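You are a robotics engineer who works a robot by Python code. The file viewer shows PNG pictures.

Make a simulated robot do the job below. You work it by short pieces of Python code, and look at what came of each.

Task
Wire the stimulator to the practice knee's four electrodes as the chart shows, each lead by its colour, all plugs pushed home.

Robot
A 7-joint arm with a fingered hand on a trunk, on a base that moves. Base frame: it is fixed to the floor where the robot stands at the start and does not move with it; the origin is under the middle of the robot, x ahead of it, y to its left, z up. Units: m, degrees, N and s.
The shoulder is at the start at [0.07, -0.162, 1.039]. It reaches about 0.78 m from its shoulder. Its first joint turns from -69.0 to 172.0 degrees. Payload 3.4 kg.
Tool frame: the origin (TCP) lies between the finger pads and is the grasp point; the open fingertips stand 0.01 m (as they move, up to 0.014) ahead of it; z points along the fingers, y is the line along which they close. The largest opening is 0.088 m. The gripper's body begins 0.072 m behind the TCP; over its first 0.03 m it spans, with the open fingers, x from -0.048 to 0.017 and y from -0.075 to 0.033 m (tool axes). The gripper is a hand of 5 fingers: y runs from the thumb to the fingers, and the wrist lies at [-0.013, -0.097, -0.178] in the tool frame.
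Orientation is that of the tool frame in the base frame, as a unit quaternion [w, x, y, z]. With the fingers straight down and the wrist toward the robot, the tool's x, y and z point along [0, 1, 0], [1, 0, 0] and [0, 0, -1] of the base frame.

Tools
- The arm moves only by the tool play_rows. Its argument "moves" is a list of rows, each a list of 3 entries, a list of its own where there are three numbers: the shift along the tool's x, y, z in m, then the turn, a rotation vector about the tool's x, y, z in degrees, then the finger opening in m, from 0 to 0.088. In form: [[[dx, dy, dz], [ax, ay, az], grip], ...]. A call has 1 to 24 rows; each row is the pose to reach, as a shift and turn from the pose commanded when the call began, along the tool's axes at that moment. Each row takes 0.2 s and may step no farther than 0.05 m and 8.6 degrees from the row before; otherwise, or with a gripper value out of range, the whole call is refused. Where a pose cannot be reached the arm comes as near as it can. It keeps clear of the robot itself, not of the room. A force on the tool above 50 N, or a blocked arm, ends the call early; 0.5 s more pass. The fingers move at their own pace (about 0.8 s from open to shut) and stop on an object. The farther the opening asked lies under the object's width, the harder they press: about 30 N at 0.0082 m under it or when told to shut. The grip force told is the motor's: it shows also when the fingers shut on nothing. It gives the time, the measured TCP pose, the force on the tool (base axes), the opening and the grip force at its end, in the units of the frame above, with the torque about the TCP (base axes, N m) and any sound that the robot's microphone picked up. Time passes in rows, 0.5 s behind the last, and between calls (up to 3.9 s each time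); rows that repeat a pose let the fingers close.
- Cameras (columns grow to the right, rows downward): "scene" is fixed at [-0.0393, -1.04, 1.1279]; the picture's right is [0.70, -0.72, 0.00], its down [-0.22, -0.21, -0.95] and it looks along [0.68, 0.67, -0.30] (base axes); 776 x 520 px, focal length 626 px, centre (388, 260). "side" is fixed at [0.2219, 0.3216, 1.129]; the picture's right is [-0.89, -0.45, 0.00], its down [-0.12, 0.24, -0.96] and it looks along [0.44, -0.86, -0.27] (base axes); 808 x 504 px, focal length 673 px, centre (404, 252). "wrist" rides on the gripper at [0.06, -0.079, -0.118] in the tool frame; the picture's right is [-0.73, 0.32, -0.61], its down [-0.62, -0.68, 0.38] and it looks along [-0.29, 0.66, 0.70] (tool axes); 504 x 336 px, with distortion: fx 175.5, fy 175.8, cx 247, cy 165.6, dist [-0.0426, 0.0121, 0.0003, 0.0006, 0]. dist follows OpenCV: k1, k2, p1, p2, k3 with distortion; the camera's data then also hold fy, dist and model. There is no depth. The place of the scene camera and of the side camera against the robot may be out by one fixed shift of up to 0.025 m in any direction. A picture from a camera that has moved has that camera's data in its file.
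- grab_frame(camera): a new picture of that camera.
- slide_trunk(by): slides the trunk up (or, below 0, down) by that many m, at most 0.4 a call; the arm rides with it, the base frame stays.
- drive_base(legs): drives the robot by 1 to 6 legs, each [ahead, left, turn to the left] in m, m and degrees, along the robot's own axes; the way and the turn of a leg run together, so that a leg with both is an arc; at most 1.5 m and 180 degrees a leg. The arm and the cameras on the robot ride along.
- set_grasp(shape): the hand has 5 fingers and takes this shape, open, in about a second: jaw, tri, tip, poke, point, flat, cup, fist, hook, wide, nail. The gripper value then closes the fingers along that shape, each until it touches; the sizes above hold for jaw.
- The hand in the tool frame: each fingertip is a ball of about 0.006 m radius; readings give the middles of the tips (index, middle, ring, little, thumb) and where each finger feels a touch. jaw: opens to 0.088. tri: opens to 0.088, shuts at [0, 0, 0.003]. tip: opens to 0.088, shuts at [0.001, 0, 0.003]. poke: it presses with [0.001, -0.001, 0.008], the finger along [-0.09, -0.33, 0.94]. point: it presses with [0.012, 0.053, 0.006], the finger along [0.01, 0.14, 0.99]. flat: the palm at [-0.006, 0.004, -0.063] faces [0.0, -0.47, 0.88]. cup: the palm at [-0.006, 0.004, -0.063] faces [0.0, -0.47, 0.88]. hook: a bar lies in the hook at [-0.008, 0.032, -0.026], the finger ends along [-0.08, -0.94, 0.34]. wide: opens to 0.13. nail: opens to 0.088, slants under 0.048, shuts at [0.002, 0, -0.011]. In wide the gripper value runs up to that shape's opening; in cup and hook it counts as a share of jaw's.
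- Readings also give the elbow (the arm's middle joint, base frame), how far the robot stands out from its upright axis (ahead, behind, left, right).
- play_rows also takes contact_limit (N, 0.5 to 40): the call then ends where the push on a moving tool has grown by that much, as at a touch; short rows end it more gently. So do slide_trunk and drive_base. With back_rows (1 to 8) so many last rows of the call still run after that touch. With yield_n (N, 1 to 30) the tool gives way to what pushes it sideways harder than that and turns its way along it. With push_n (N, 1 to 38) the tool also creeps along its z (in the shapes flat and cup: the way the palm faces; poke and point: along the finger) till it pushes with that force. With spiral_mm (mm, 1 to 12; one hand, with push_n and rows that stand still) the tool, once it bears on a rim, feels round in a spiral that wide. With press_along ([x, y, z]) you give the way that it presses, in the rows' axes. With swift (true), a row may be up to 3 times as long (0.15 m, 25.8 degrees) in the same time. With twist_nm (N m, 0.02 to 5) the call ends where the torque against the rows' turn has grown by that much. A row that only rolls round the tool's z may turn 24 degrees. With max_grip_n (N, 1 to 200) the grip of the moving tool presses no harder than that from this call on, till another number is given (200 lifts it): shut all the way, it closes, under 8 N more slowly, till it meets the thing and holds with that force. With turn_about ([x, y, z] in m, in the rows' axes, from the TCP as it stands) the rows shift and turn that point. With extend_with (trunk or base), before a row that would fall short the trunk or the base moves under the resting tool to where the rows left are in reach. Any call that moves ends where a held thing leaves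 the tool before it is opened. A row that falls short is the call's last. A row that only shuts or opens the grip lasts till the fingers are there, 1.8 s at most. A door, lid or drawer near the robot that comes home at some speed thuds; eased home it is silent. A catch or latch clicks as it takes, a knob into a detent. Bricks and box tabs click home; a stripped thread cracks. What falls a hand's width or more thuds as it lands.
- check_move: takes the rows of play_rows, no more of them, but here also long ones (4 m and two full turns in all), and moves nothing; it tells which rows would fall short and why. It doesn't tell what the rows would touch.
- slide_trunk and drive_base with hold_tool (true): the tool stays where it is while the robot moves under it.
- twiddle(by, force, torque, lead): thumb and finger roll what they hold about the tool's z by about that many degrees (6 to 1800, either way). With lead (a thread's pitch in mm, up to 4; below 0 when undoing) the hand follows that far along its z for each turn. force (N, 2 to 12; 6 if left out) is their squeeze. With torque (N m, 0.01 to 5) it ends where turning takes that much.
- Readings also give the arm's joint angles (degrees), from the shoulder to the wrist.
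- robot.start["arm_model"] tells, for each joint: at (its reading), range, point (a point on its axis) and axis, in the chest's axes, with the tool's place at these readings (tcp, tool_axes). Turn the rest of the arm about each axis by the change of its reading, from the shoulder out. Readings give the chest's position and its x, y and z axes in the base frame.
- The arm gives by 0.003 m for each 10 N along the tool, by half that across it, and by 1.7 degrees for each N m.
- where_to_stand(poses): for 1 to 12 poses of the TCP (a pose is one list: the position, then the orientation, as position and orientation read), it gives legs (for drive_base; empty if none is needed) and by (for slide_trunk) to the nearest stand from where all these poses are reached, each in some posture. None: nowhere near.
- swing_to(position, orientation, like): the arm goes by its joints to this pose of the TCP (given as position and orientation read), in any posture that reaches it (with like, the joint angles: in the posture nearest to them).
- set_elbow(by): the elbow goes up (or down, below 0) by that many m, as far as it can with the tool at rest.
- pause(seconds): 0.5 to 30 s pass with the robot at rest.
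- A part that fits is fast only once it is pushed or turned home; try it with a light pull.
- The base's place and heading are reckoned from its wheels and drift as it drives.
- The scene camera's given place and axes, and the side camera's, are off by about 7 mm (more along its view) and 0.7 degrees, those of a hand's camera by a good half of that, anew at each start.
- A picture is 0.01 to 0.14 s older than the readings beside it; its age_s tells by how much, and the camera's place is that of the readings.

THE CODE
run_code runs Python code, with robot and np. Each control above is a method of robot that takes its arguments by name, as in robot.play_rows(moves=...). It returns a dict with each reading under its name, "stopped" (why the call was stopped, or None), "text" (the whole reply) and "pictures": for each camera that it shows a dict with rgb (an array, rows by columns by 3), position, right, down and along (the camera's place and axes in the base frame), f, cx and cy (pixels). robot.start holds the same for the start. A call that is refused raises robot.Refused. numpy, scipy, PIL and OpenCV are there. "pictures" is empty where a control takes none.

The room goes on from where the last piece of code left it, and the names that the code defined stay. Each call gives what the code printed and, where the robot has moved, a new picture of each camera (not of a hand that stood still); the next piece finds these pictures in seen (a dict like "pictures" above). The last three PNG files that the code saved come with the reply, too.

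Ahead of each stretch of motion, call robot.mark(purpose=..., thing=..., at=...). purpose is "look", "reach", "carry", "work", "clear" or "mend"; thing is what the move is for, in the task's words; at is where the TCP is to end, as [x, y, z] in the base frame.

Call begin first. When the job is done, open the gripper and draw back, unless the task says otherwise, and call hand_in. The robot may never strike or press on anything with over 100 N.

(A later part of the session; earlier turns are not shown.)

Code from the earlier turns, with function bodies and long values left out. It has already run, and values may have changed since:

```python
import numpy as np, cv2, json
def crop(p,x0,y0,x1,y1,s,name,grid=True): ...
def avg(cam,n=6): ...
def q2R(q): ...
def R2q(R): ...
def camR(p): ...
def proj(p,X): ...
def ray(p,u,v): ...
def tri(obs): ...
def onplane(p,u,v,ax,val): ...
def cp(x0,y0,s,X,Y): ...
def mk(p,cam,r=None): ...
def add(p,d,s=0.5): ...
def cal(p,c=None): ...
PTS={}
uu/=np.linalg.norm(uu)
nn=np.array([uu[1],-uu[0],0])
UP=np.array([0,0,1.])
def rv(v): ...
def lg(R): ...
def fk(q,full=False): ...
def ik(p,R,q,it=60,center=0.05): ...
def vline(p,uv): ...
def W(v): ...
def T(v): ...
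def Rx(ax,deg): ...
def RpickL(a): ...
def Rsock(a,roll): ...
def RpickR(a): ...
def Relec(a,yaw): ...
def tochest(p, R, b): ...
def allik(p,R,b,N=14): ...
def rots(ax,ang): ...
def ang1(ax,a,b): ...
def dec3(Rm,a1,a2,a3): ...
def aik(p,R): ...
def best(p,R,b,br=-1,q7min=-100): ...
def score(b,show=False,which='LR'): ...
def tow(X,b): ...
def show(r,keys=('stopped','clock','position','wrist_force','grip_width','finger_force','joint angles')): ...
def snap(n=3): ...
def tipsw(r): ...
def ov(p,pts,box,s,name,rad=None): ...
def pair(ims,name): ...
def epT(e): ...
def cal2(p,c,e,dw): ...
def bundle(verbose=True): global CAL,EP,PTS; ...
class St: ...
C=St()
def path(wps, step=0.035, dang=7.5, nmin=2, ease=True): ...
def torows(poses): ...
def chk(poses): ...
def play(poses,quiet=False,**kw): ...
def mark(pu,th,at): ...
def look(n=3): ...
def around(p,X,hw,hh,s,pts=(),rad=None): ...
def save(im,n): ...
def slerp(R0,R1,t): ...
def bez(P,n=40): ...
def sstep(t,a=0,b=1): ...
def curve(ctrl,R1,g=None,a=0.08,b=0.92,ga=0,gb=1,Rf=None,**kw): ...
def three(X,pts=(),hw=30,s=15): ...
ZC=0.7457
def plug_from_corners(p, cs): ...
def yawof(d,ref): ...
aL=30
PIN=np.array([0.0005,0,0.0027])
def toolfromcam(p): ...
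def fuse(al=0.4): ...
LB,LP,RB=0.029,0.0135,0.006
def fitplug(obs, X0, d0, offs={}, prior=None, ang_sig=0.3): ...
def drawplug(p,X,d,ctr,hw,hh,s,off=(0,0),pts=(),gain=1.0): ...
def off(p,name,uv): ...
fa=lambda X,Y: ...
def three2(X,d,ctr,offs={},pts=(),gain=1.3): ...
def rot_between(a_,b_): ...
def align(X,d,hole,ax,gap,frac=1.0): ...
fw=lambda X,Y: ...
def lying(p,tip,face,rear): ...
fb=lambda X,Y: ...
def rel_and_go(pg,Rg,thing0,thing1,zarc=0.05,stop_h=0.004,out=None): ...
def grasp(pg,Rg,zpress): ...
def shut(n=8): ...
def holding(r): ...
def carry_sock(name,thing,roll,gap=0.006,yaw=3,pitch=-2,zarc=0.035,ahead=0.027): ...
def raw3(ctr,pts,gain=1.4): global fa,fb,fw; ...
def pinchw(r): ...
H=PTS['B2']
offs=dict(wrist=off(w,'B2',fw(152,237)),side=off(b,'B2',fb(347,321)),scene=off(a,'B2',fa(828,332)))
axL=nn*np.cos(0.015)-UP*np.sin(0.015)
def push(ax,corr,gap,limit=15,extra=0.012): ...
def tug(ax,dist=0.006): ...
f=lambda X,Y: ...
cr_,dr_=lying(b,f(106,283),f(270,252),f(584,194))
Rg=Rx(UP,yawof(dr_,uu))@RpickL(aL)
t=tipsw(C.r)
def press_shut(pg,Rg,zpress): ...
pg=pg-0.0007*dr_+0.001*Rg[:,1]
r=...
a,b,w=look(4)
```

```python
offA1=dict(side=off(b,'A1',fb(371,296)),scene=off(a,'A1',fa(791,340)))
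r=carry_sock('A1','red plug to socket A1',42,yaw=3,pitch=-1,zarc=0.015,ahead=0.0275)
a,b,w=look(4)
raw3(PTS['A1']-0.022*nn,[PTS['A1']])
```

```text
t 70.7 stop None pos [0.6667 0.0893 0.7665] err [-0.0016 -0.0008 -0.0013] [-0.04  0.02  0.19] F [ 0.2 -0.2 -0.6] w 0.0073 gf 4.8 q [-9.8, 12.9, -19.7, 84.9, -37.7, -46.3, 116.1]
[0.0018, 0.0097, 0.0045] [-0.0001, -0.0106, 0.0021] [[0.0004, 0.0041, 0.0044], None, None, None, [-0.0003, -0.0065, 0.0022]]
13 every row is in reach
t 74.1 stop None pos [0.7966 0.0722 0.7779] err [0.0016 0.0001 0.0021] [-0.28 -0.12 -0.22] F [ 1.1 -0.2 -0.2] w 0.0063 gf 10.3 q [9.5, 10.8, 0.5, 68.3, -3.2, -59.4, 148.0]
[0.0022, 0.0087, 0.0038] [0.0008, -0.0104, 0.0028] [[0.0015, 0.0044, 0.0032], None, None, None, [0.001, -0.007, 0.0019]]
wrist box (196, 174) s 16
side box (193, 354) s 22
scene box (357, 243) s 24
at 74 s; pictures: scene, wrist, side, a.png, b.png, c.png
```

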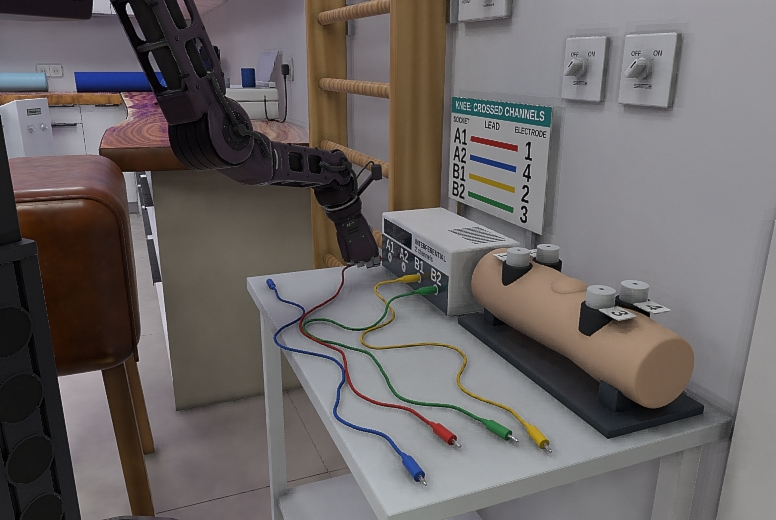

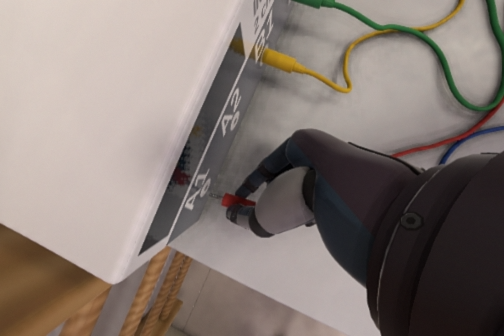

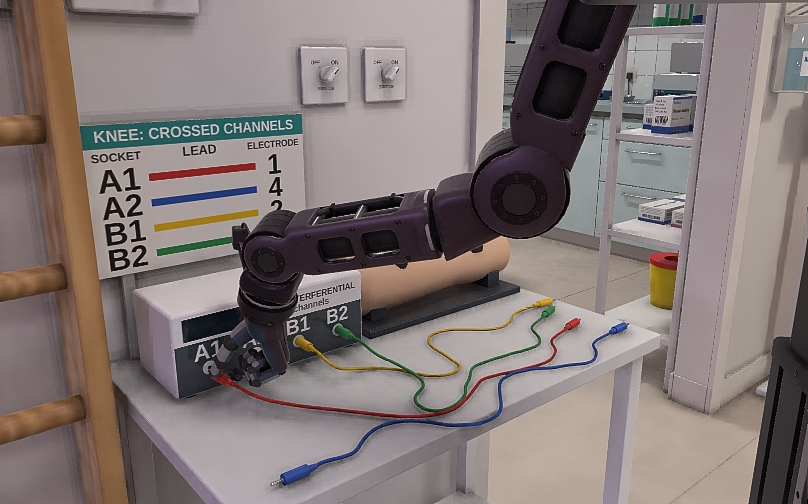

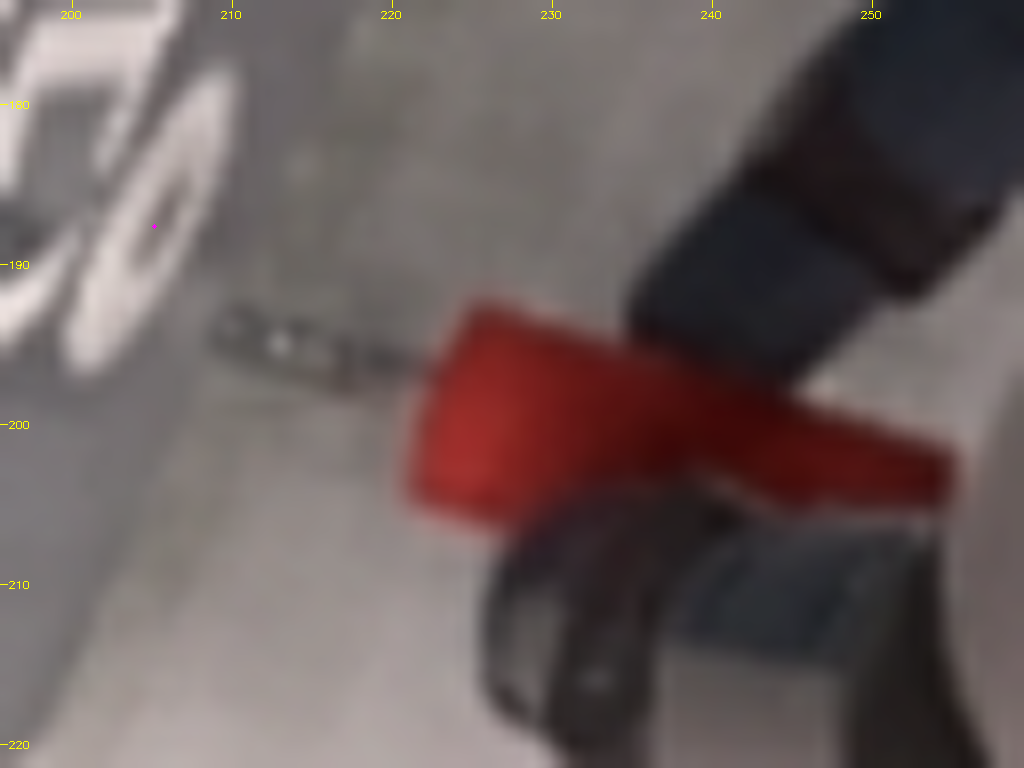

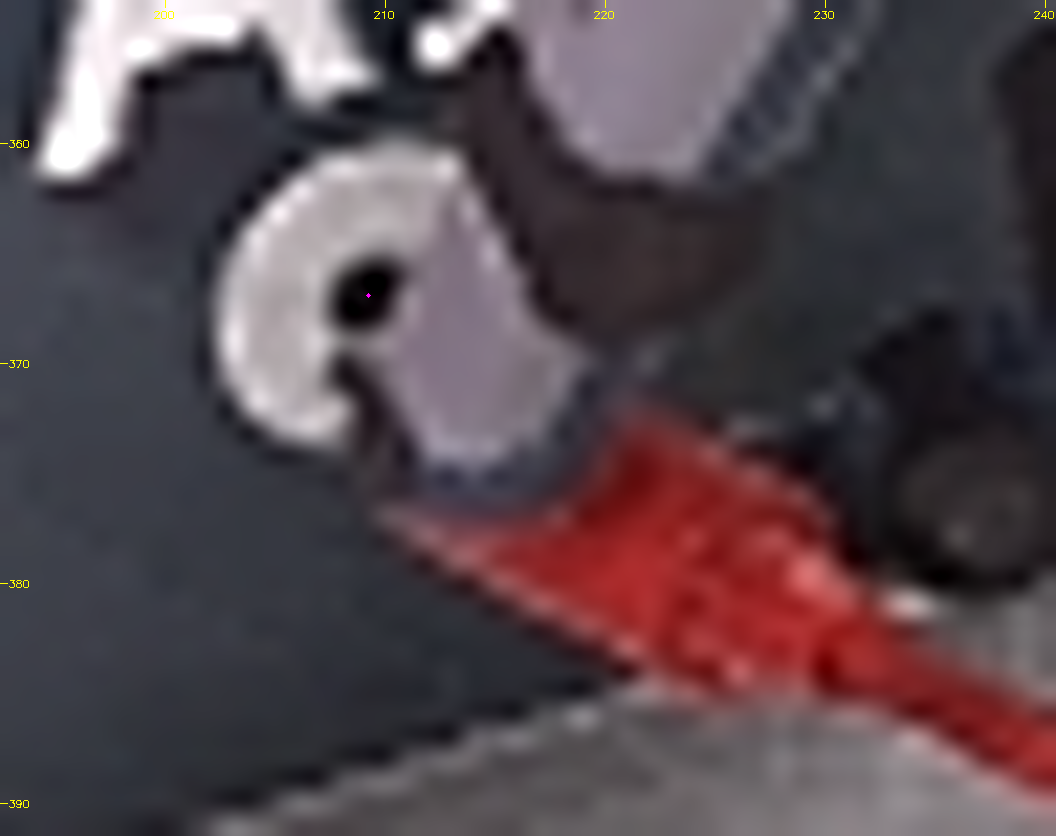

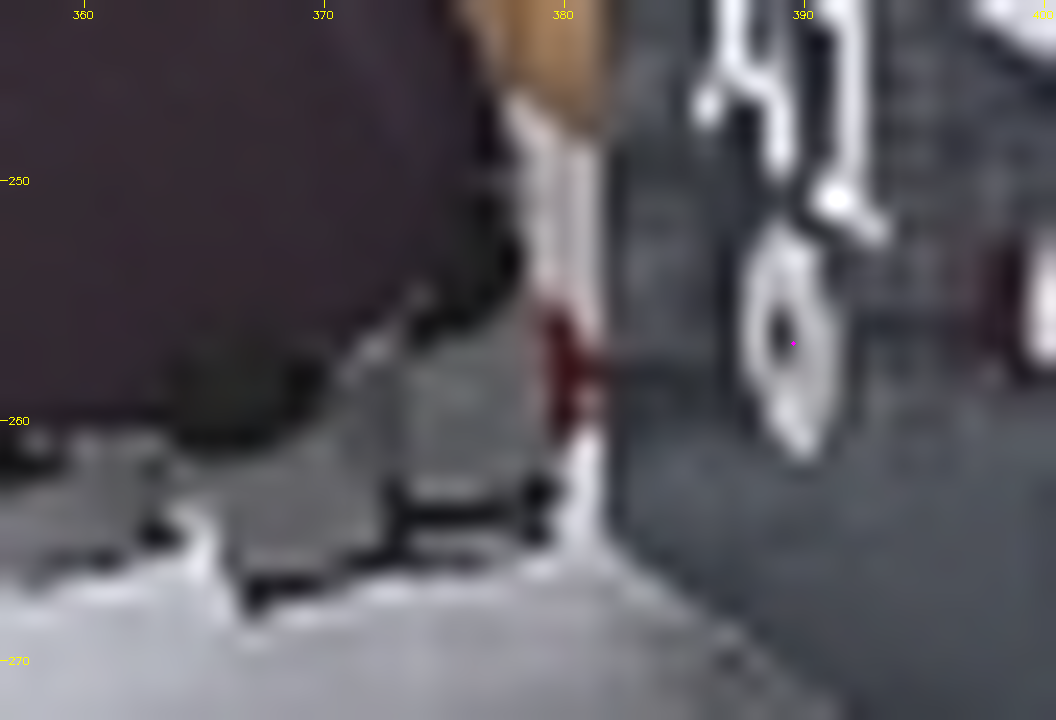

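```python
H=PTS['A1']
offs=dict(offA1); offs['wrist']=off(w,'A1',fw(153,222)); print(offs)
obs=[(w,LP,fw(207,325),0.5),(w,0,fw(440,398),0.4),(w,'edge',fw(560,316),0.3),(w,'edge',fw(930,438),0.3),(w,'edge',fw(470,526),0.4),(a,'line',fa(660,380),0.5),(a,0,fa(548,378),0.5),
 (b,-LB,fb(765,598),0.7),(b,'edge',fb(420,552),0.3),(b,'edge',fb(630,670),0.3),(b,'edge',fb(670,412),0.3),(b,'edge',fb(790,478),0.3)]
X,d=fitplug(obs,H-0.02*nn,nn,offs,prior=(pinchw(r),0.002))
print('tip-hole',T(X+LP*d-H),'dir',T(d),'pinch behind face',(X-pinchw(r))@d)
three2(X,d,X,offs,[H])
```

```text
{'side': array([0.1287, 0.0548]), 'scene': array([-0.0922, -0.1082]), 'wrist': array([-0.0832, -0.2732])}
res [ 0.9 -0.1 -0.1 -0.1  0.7 -0.2  0.3  1.2  1.4  0.1 -0.2 -0.2  0.3  1.6  1.3  0.4 -0.  -0.4  2.1] sig [0.0003 0.0002 0.0003 0.0146 0.0163]
tip-hole [-0.005   0.0042 -0.0024] dir [ 0.9906  0.1322 -0.0343] pinch behind face 0.01387711134397163
wrist box (187, 173) s 14
side box (188, 352) s 18
scene box (356, 240) s 20
at 74 s; pictures: a.png, b.png, c.png
```

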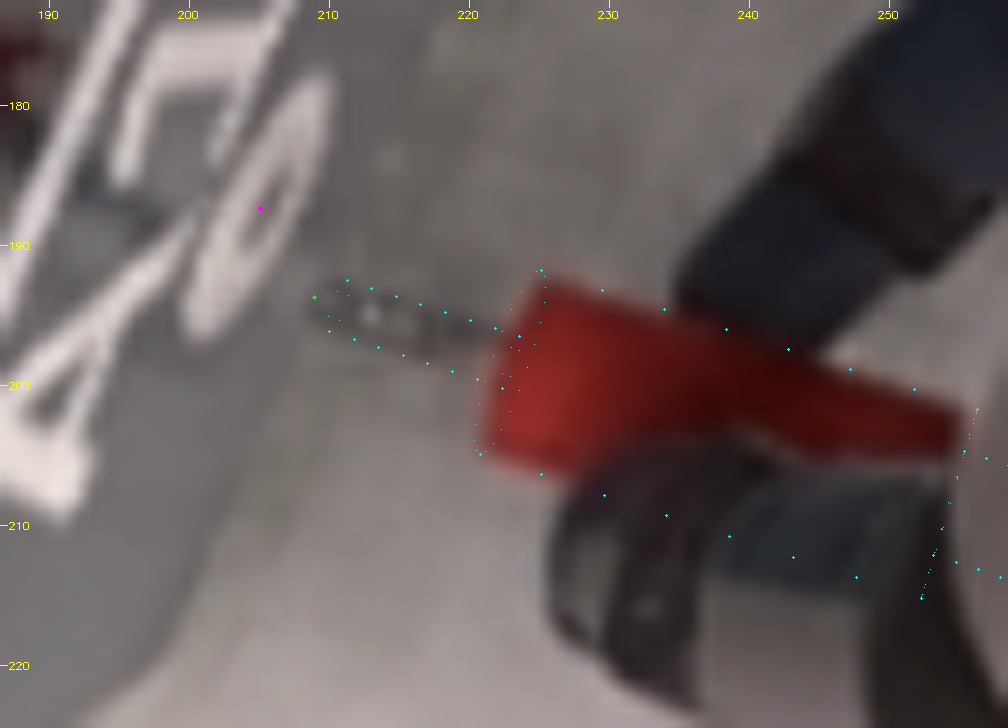

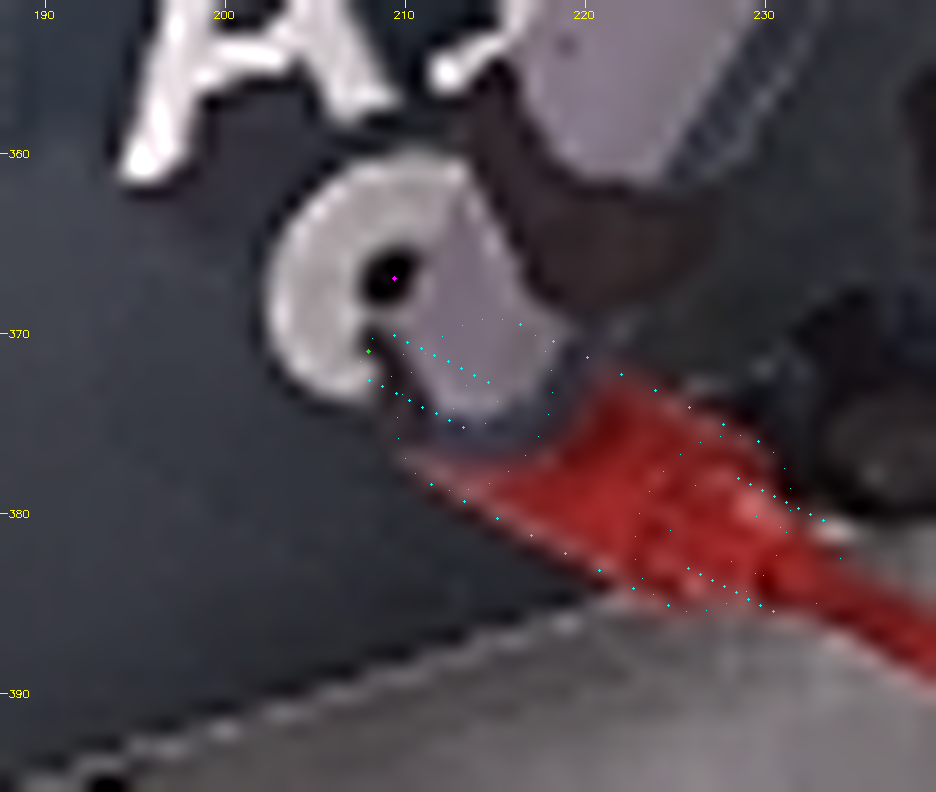

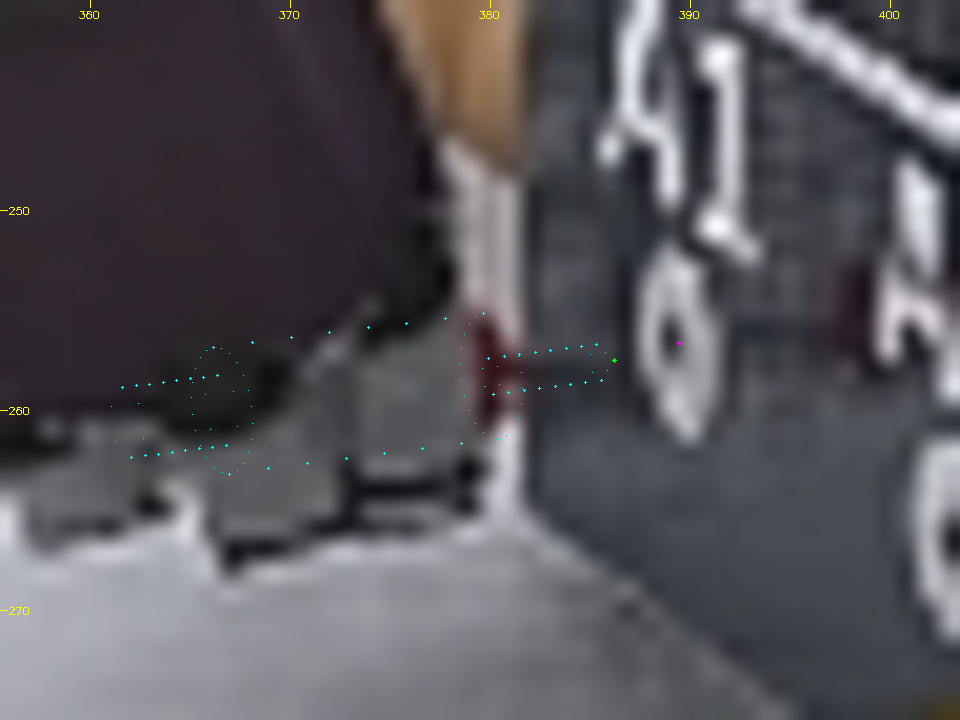

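```python
p1,R1=align(X,d,H+0.0002*UP,axL,0.002)
mark('work','red plug into socket A1',p1+0.0155*nn)
ps_=path([(p1,R1,0.0)],dang=3,step=0.005); chk(ps_+[(p1+0.025*nn,R1,0.0)])
r=play(ps_)
a,b,w=look(4)
X=H+0.0002*UP-(0.002+LP)*axL; d=axL.copy()
three2(X,d,X,offs,[H])
```

```text
6 every row is in reach
fingertips at the last pose, as now bent (base frame): [[0.784, -0.267, 0.771], [0.744, -0.27, 0.808], [0.732, -0.26, 0.808], [0.724, -0.254, 0.808], [0.789, -0.255, 0.785]]
t 75.5 stop None pos [0.7999 0.0725 0.7781] err [ 0.0018  0.0006 -0.0007] [0.08 0.02 0.01] F [-0.7 -0.5 -0.3] w 0.0064 gf 10.5 q [10.5, 7.9, 2.4, 67.5, -9.5, -60.4, 155.6]
wrist box (187, 173) s 14
side box (189, 349) s 18
scene box (358, 239) s 20
at 79 s; pictures: scene, wrist, side, a.png, b.png, c.png
```

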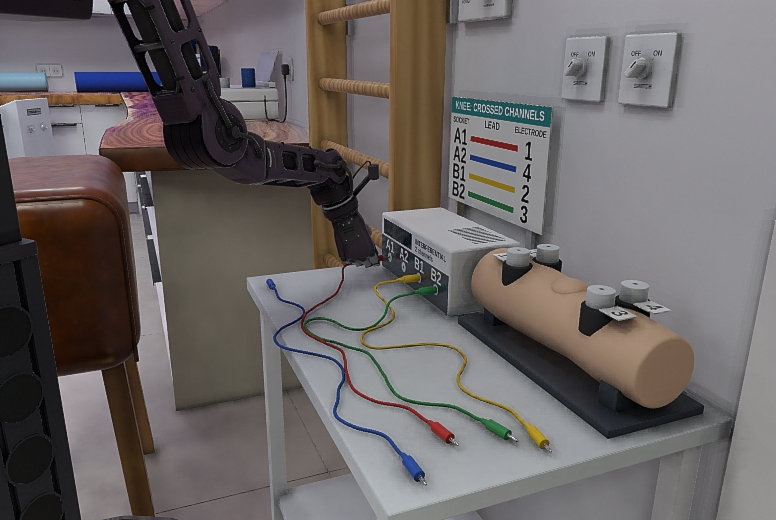

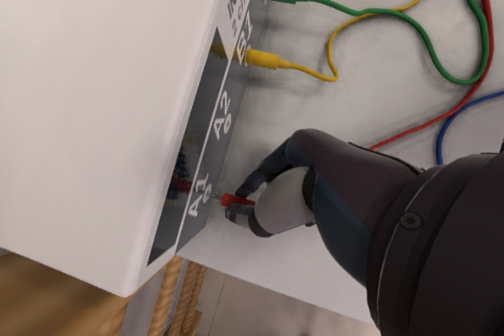

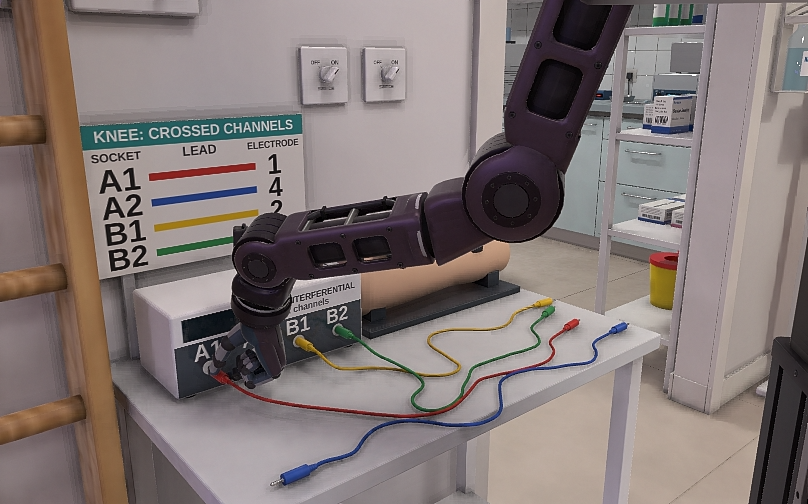

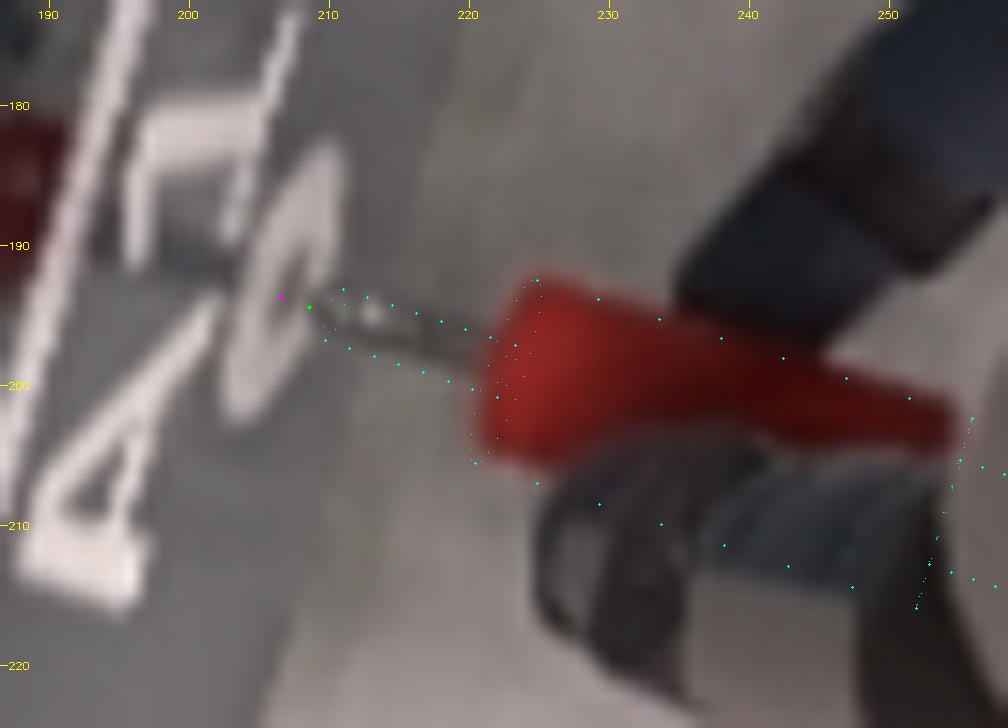

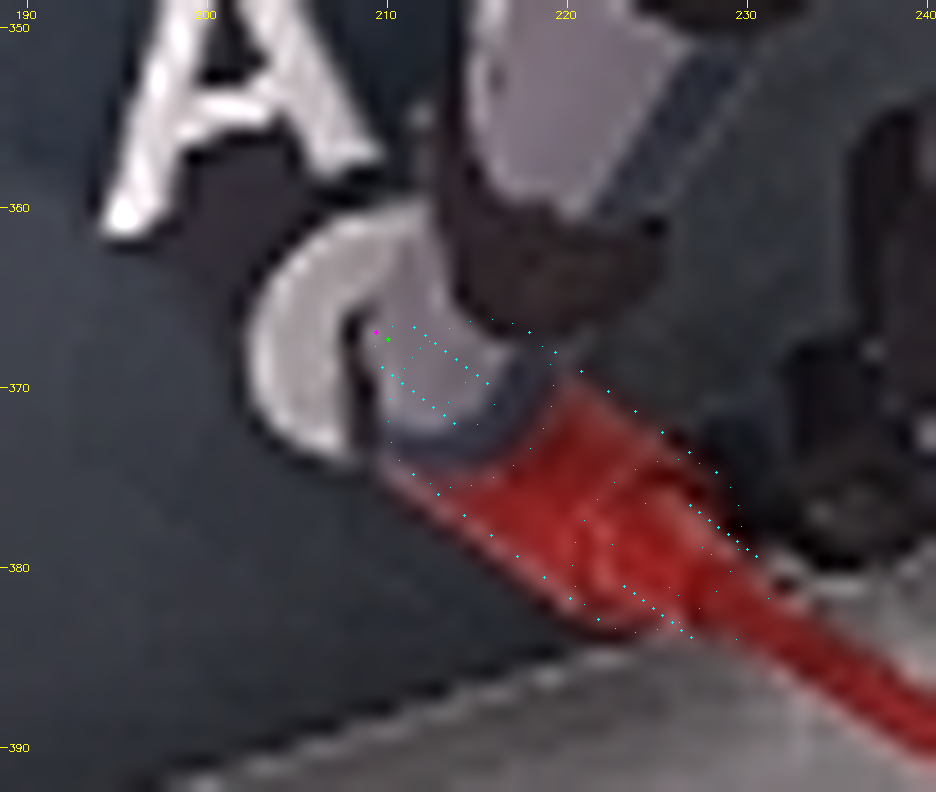

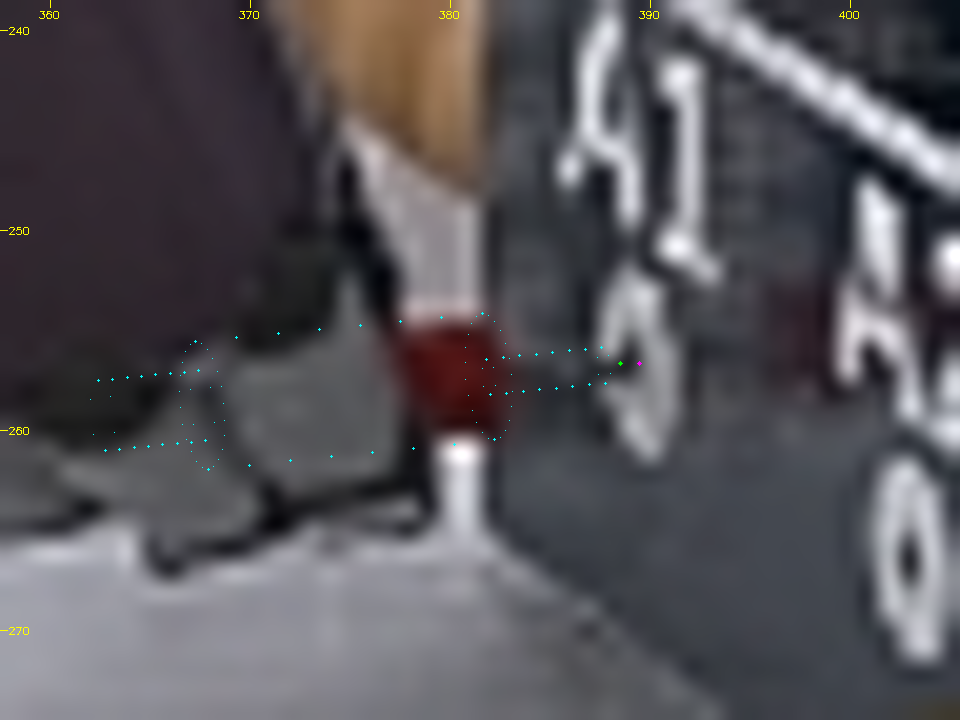

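```python
r=push(nn,0.0003*UP,0.002)
if r.get('heard'): r=tug(nn)
a,b,w=look(4)
save(drawplug(b,H,nn,H-0.02*nn,22,18,20,offs['side'],gain=1.2),'a.png')
save(drawplug(w,H,nn,H-0.01*nn,34,26,13,offs['wrist'],gain=1.2),'b.png')
crop(b,255,445,335,495,12,'c.png')
```

```text
t 81.9 stop stopped in row 13: the force on the tool changed by as much as was asked; the commanded pose now lies on the row's line, as far along as the tool got pos [0.8125 0.0716 0.7782] err [-0.0128 -0.0003 -0.0009] [-0.13  0.72  0.13] F [-7.1 -0.5  1.7] w 0.0043 gf 23.2 q [13.3, 8.6, 3.2, 63.3, -8.3, -59.5, 154.0]
heard None travel 0.014374215149057947 expected 0.0155 [0.0007, 0.0075, 0.0026] [-0.0013, -0.0105, 0.0017] [[0.0001, 0.0053, 0.0026], None, None, None, [0.0001, -0.0053, 0.0012]]
side box (194, 354) s 20
wrist box (197, 176) s 13
at 82 s; pictures: scene, wrist, side, a.png, b.png, c.png
```

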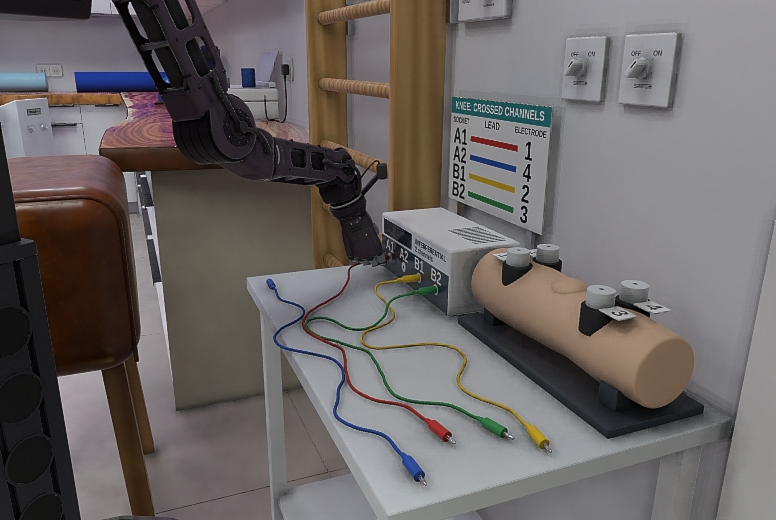

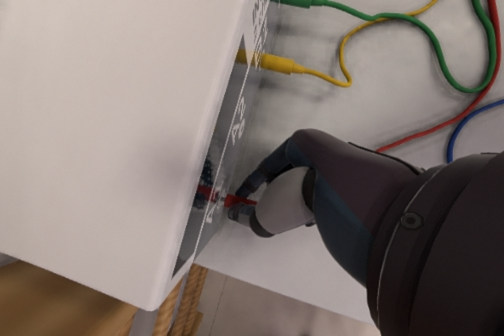

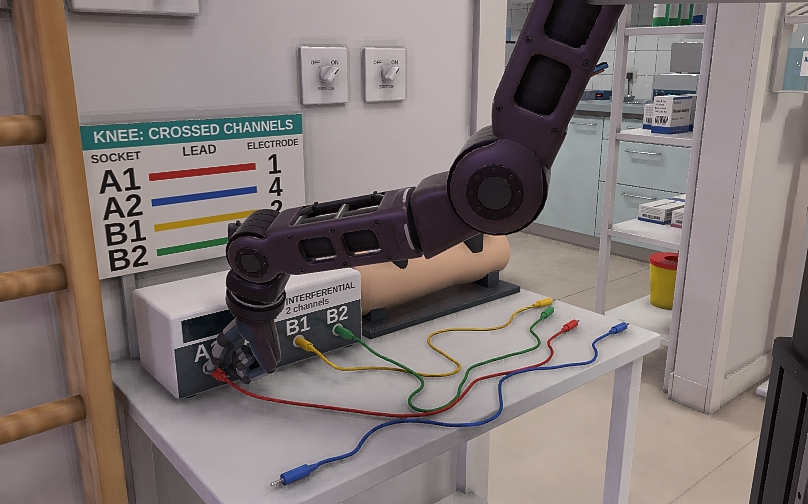

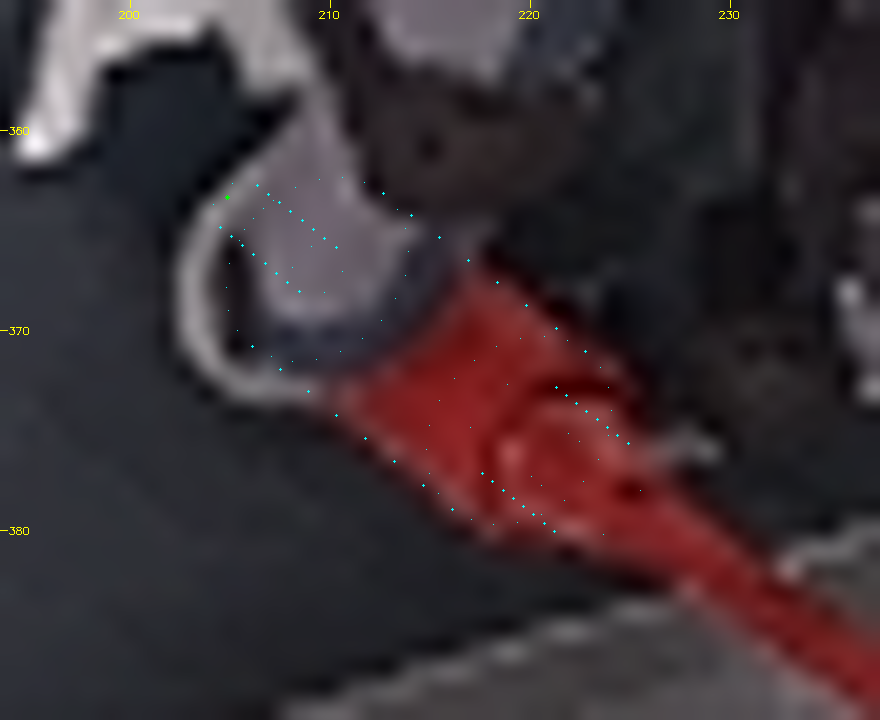

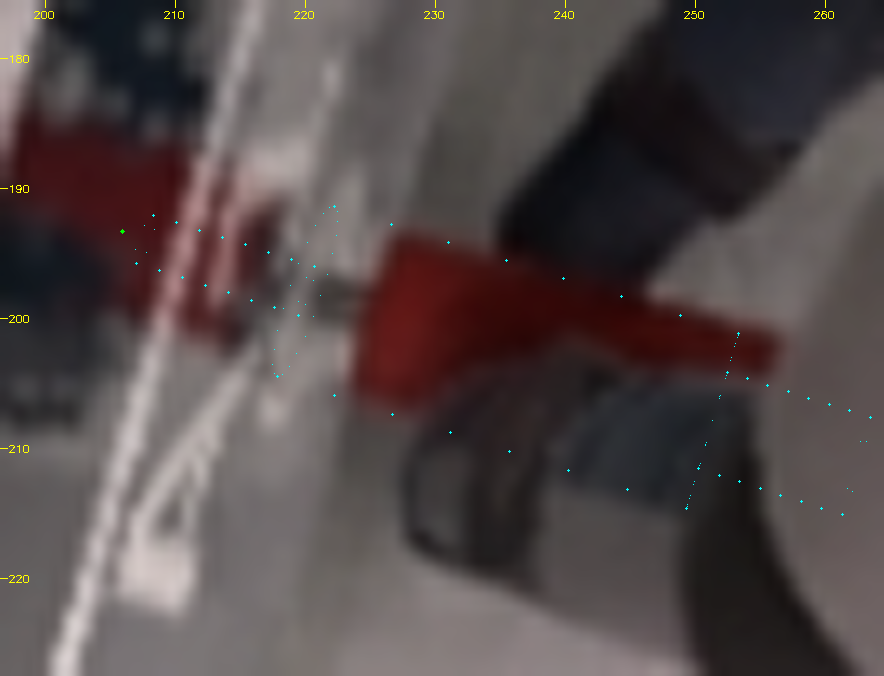

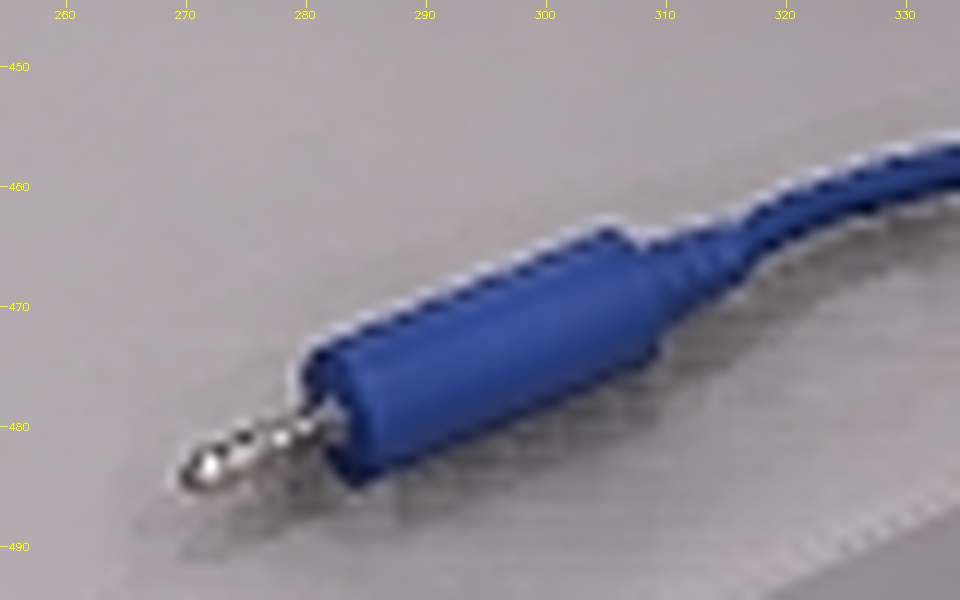

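```python
fb=lambda X,Y:cp(194,354,20,X,Y); fw=lambda X,Y:cp(197,176,13,X,Y)
o2=dict(offs); o2['wrist']=off(w,'A1',fw(310,298)); print(o2['wrist'])
obs=[(w,0,fw(376,316),0.4),(w,'edge',fw(450,238),0.3),(w,'edge',fw(760,328),0.3),(w,'edge',fw(385,405),0.4),(b,-LB,fb(556,457),0.7),(b,'edge',fb(350,427),0.3),(b,'edge',fb(475,533),0.3),(b,'edge',fb(500,272),0.3),(b,'edge',fb(600,355),0.3)]
X1,d1=fitplug(obs,H-0.005*nn,nn,o2,prior=(H,0.0003))
print(T(X1-H),T(d1))
three2(X1,d1,X1-0.008*nn,o2,[H])
```

```text
[0.2487 0.3124]
res [-0.1 -0.6  0.7  0.2 -0.9  0.9  0.7  0.6  1.1  1.   0.5  0.3  0.8  0.1] sig [0.0003 0.0002 0.0002 0.0118 0.016 ]
[-0.0046 -0.0004 -0.0002] [0.9993 0.023  0.0303]
wrist box (198, 176) s 14
side box (188, 348) s 18
scene box (359, 240) s 20
at 82 s; pictures: a.png, b.png, c.png
```

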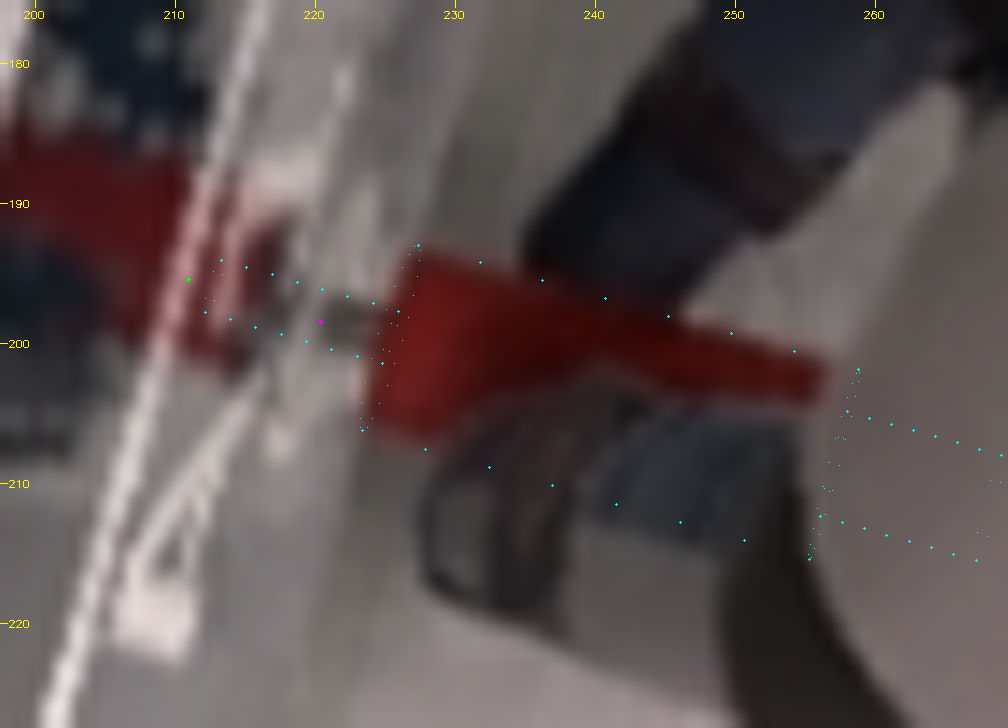

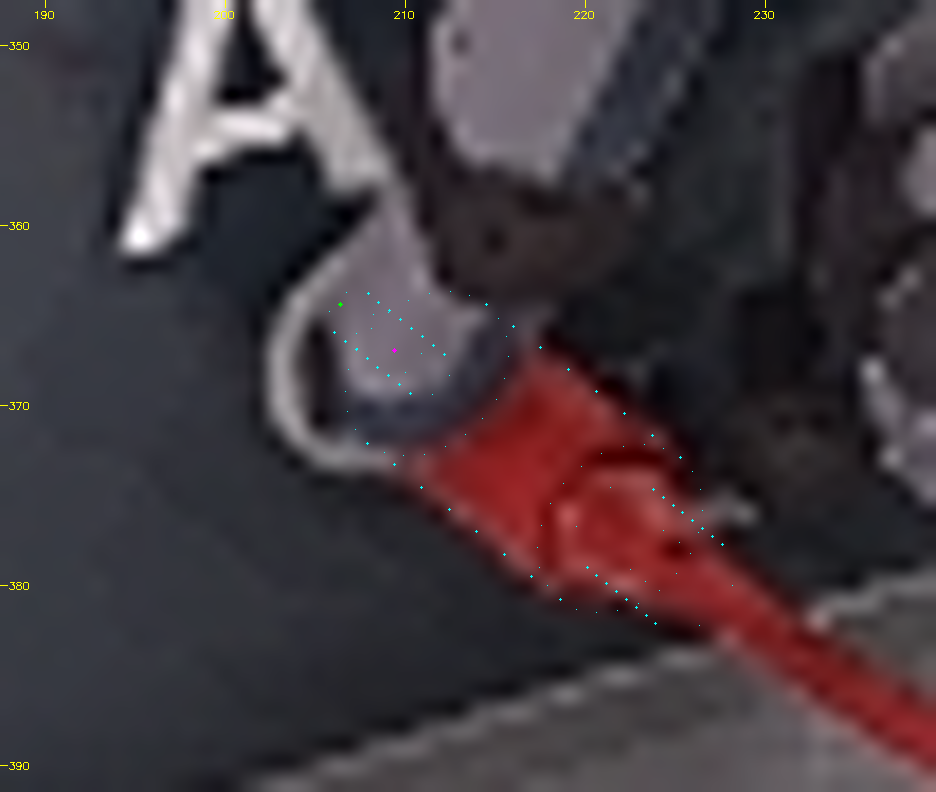

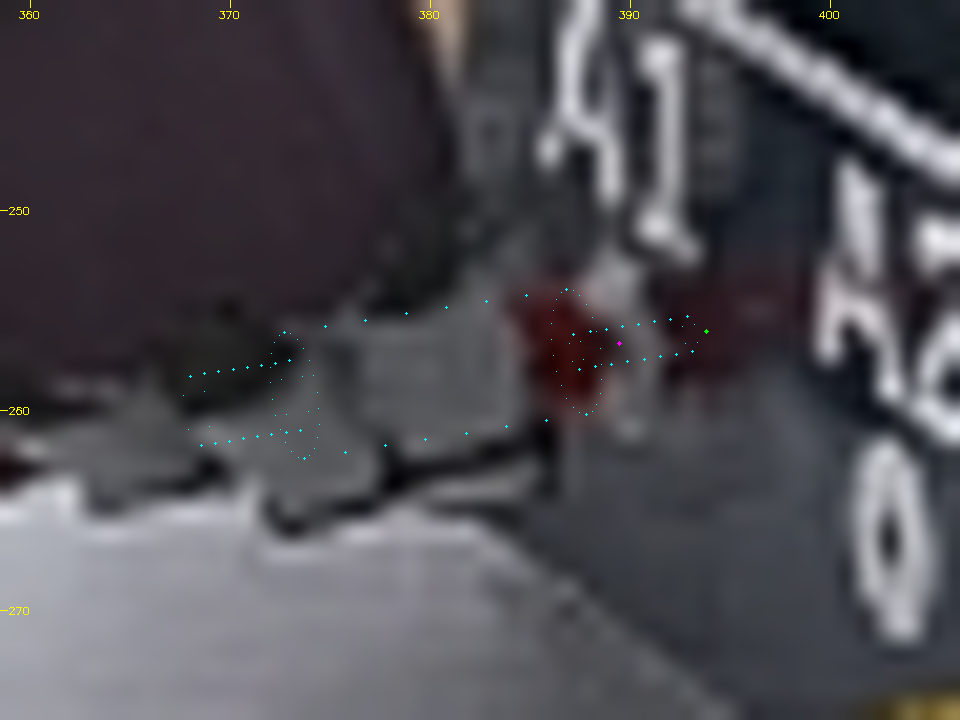

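```python
Rc=rot_between(d1,axL); p2=H+Rc@(C.p-H)+0.0004*UP; R2=Rc@C.R; print(T(p2-C.p))
r=play([(p2-0.001*nn,R2,0.0),(p2-0.001*nn,R2,0.0)])
r=play([(p2+s*nn,R2,0.0) for s in np.arange(0.001,0.0135,0.002)],contact_limit=13); print(r.get('heard'))
if r.get('heard'): r=tug(nn)
a,b,w=look(4)
save(drawplug(b,H,nn,H-0.02*nn,22,18,20,offs['side'],gain=1.2),'a.png')
save(drawplug(w,H,nn,H-0.01*nn,34,26,13,offs['wrist'],gain=1.2),'b.png')
```

```text
[0.0001 0.0004 0.0012]
t 82.6 stop None pos [0.8119 0.0718 0.7794] err [ 0.0004 -0.0002 -0.    ] [ 0.   -0.65 -0.11] F [-5.8 -0.2 -0.2] w 0.0043 gf 23.9 q [14.3, 8.4, 3.9, 63.0, -7.6, -61.9, 154.0]
t 84.6 stop None pos [0.8198 0.0718 0.7797] err [-0.0058 -0.0003  0.0003] [ 0.05 -0.32 -0.35] F [-15.8  -1.    1.9] w 0.0042 gf 24.2 q [16.3, 9.0, 4.2, 59.9, -6.9, -61.1, 153.3]
snap
t 85.5 stop None pos [0.8182 0.071  0.7803] err [-0.0014 -0.001   0.0009] [ 0.1  -0.44 -0.41] F [-7.7 -0.9  0.1] w 0.0042 gf 24.1 q [15.7, 8.7, 4.3, 61.1, -7.3, -61.5, 153.5]
pull -7.663727806608423 moved -0.007409754435312339 None
side box (194, 354) s 20
wrist box (203, 179) s 13
at 86 s; pictures: scene, wrist, side, a.png, b.png
```

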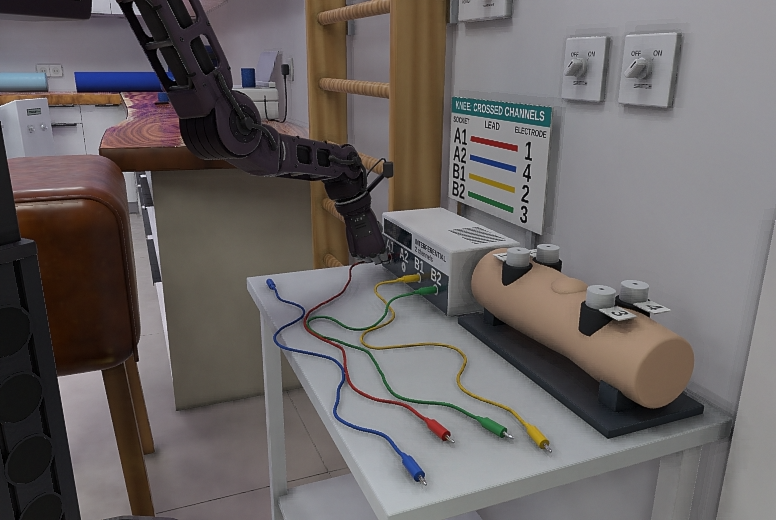

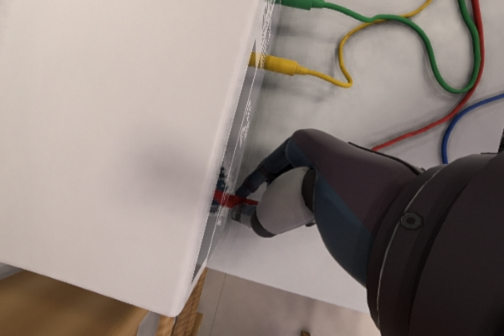

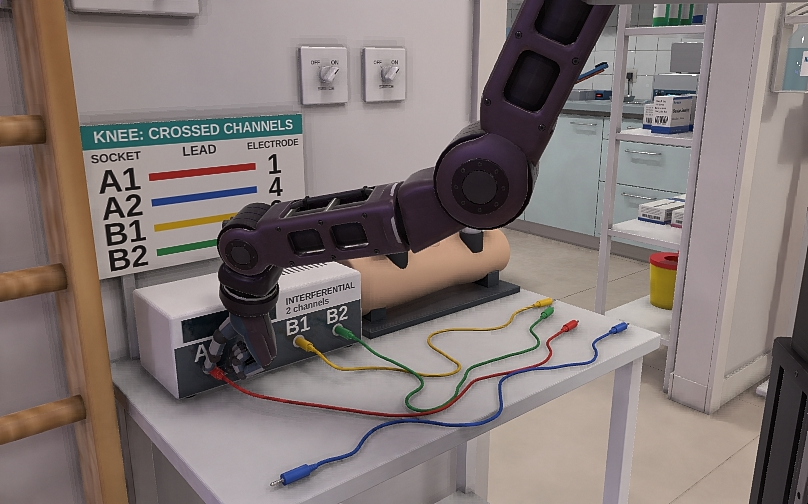

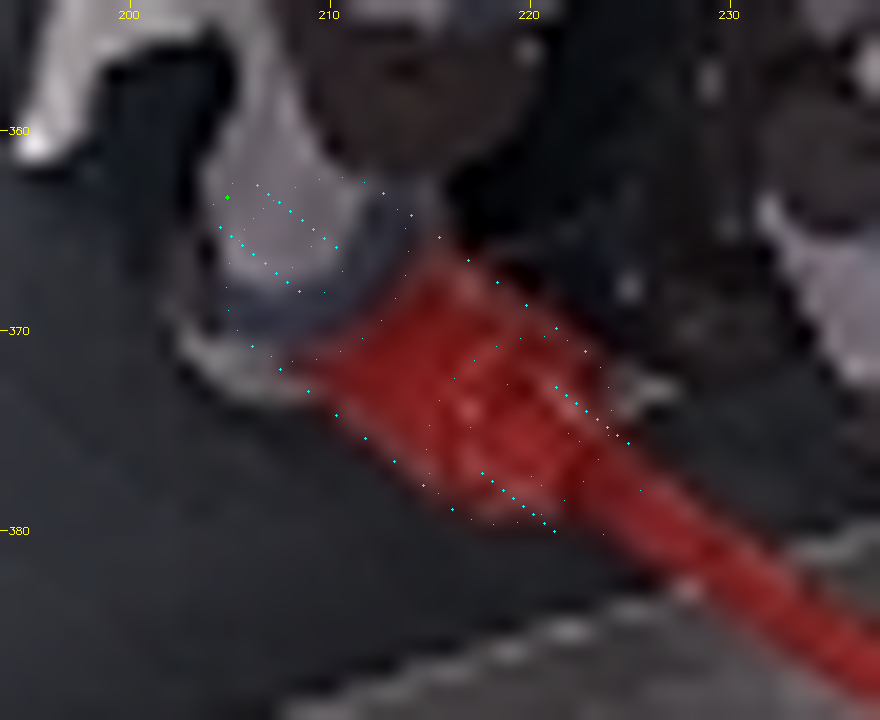

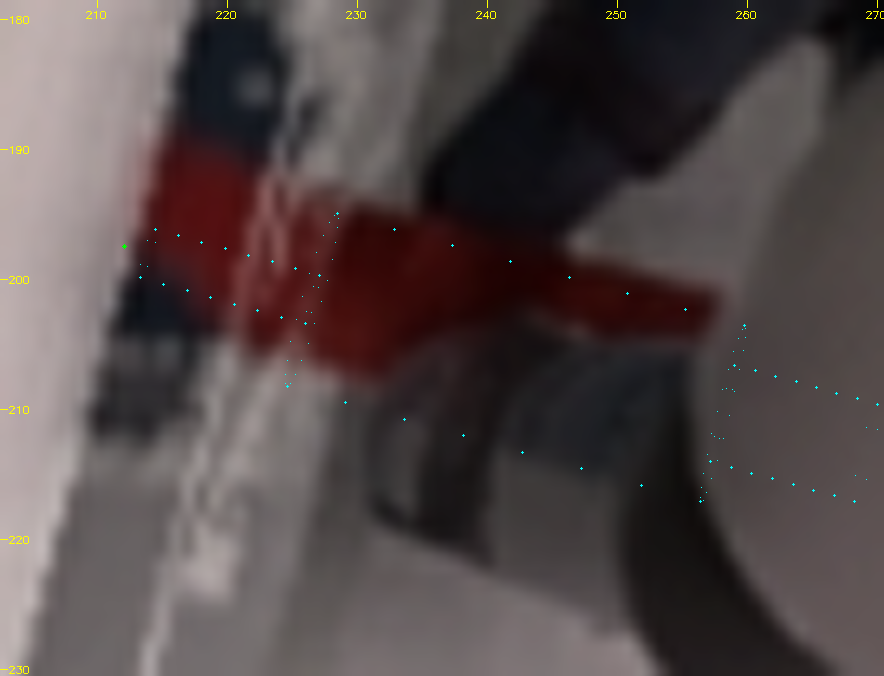

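```python
f=lambda X,Y:cp(255,445,12,X,Y)
cb_,db_=lying(b,f(178,480),f(338,416),f(634,288))
r=tug(nn,0.0072)
print(T(C.p))
Rg=Rx(UP,yawof(db_,uu))@RpickL(aL); pg=cb_+0.0005*db_-Rg@PIN; pg[2]=0.7505
C.p=C.p+0.002*nn
if r['wrist_force']@nn>0.5:
    r=rel_and_go(pg,Rg,'red plug in A1','blue lead, stimulator-end plug',stop_h=0.007,zarc=0.035); fuse(0.7); print(r['fingertips'])
a,b,w=look(); t=tipsw(C.r)
save(drawplug(w,cb_+LB/2*db_,db_,cb_,40,32,12,pts=t[[0,4]]),'a.png')
save(drawplug(a,PTS['A1'],nn,PTS['A1']-0.02*nn,30,22,16,offs['scene'],pts=[PTS['A2']],gain=1.2),'b.png')
save(drawplug(b,PTS['A1'],nn,PTS['A1']-0.03*uu,45,25,12,offs['side'],pts=[PTS['A2']],gain=1.2),'c.png')
```

```text
centre [0.6039 0.0877 0.7457] dir [0.0152 0.9999 0.    ] len 0.02838056573957602 0.014419711358591056
t 86.4 stop None pos [0.8168 0.0721 0.7785] err [ 0.0045  0.0001 -0.0009] [ 0.09 -0.8  -0.41] F [ 1.5 -0.2 -1.2] w 0.004 gf 23.5 q [14.8, 8.3, 4.2, 62.6, -7.9, -61.8, 153.9]
pull 1.5111229670476605 moved -0.002741259365236474 None
[0.8124 0.072  0.7794]
18 every row is in reach
t 92.0 stop None pos [0.604  0.0874 0.7543] err [ 0.0001  0.001  -0.0032] [ 0.15 -0.61 -0.4 ] F [ 0.1 -0.5 -0.4] w 0.0322 gf 0.1 q [-13.4, 22.8, -33.1, 87.7, -40.1, -38.3, 120.6]
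[[0.0003, 0.0211, 0.0031], [-0.0066, -0.0036, -0.0398], [-0.021, -0.0057, -0.0469], [-0.0298, -0.0074, -0.0524], [-0.0003, -0.0221, 0.0017]]
wrist box (199, 174) s 12
scene box (350, 236) s 16
side box (186, 335) s 12
at 92 s; pictures: scene, wrist, side, a.png, b.png, c.png
```

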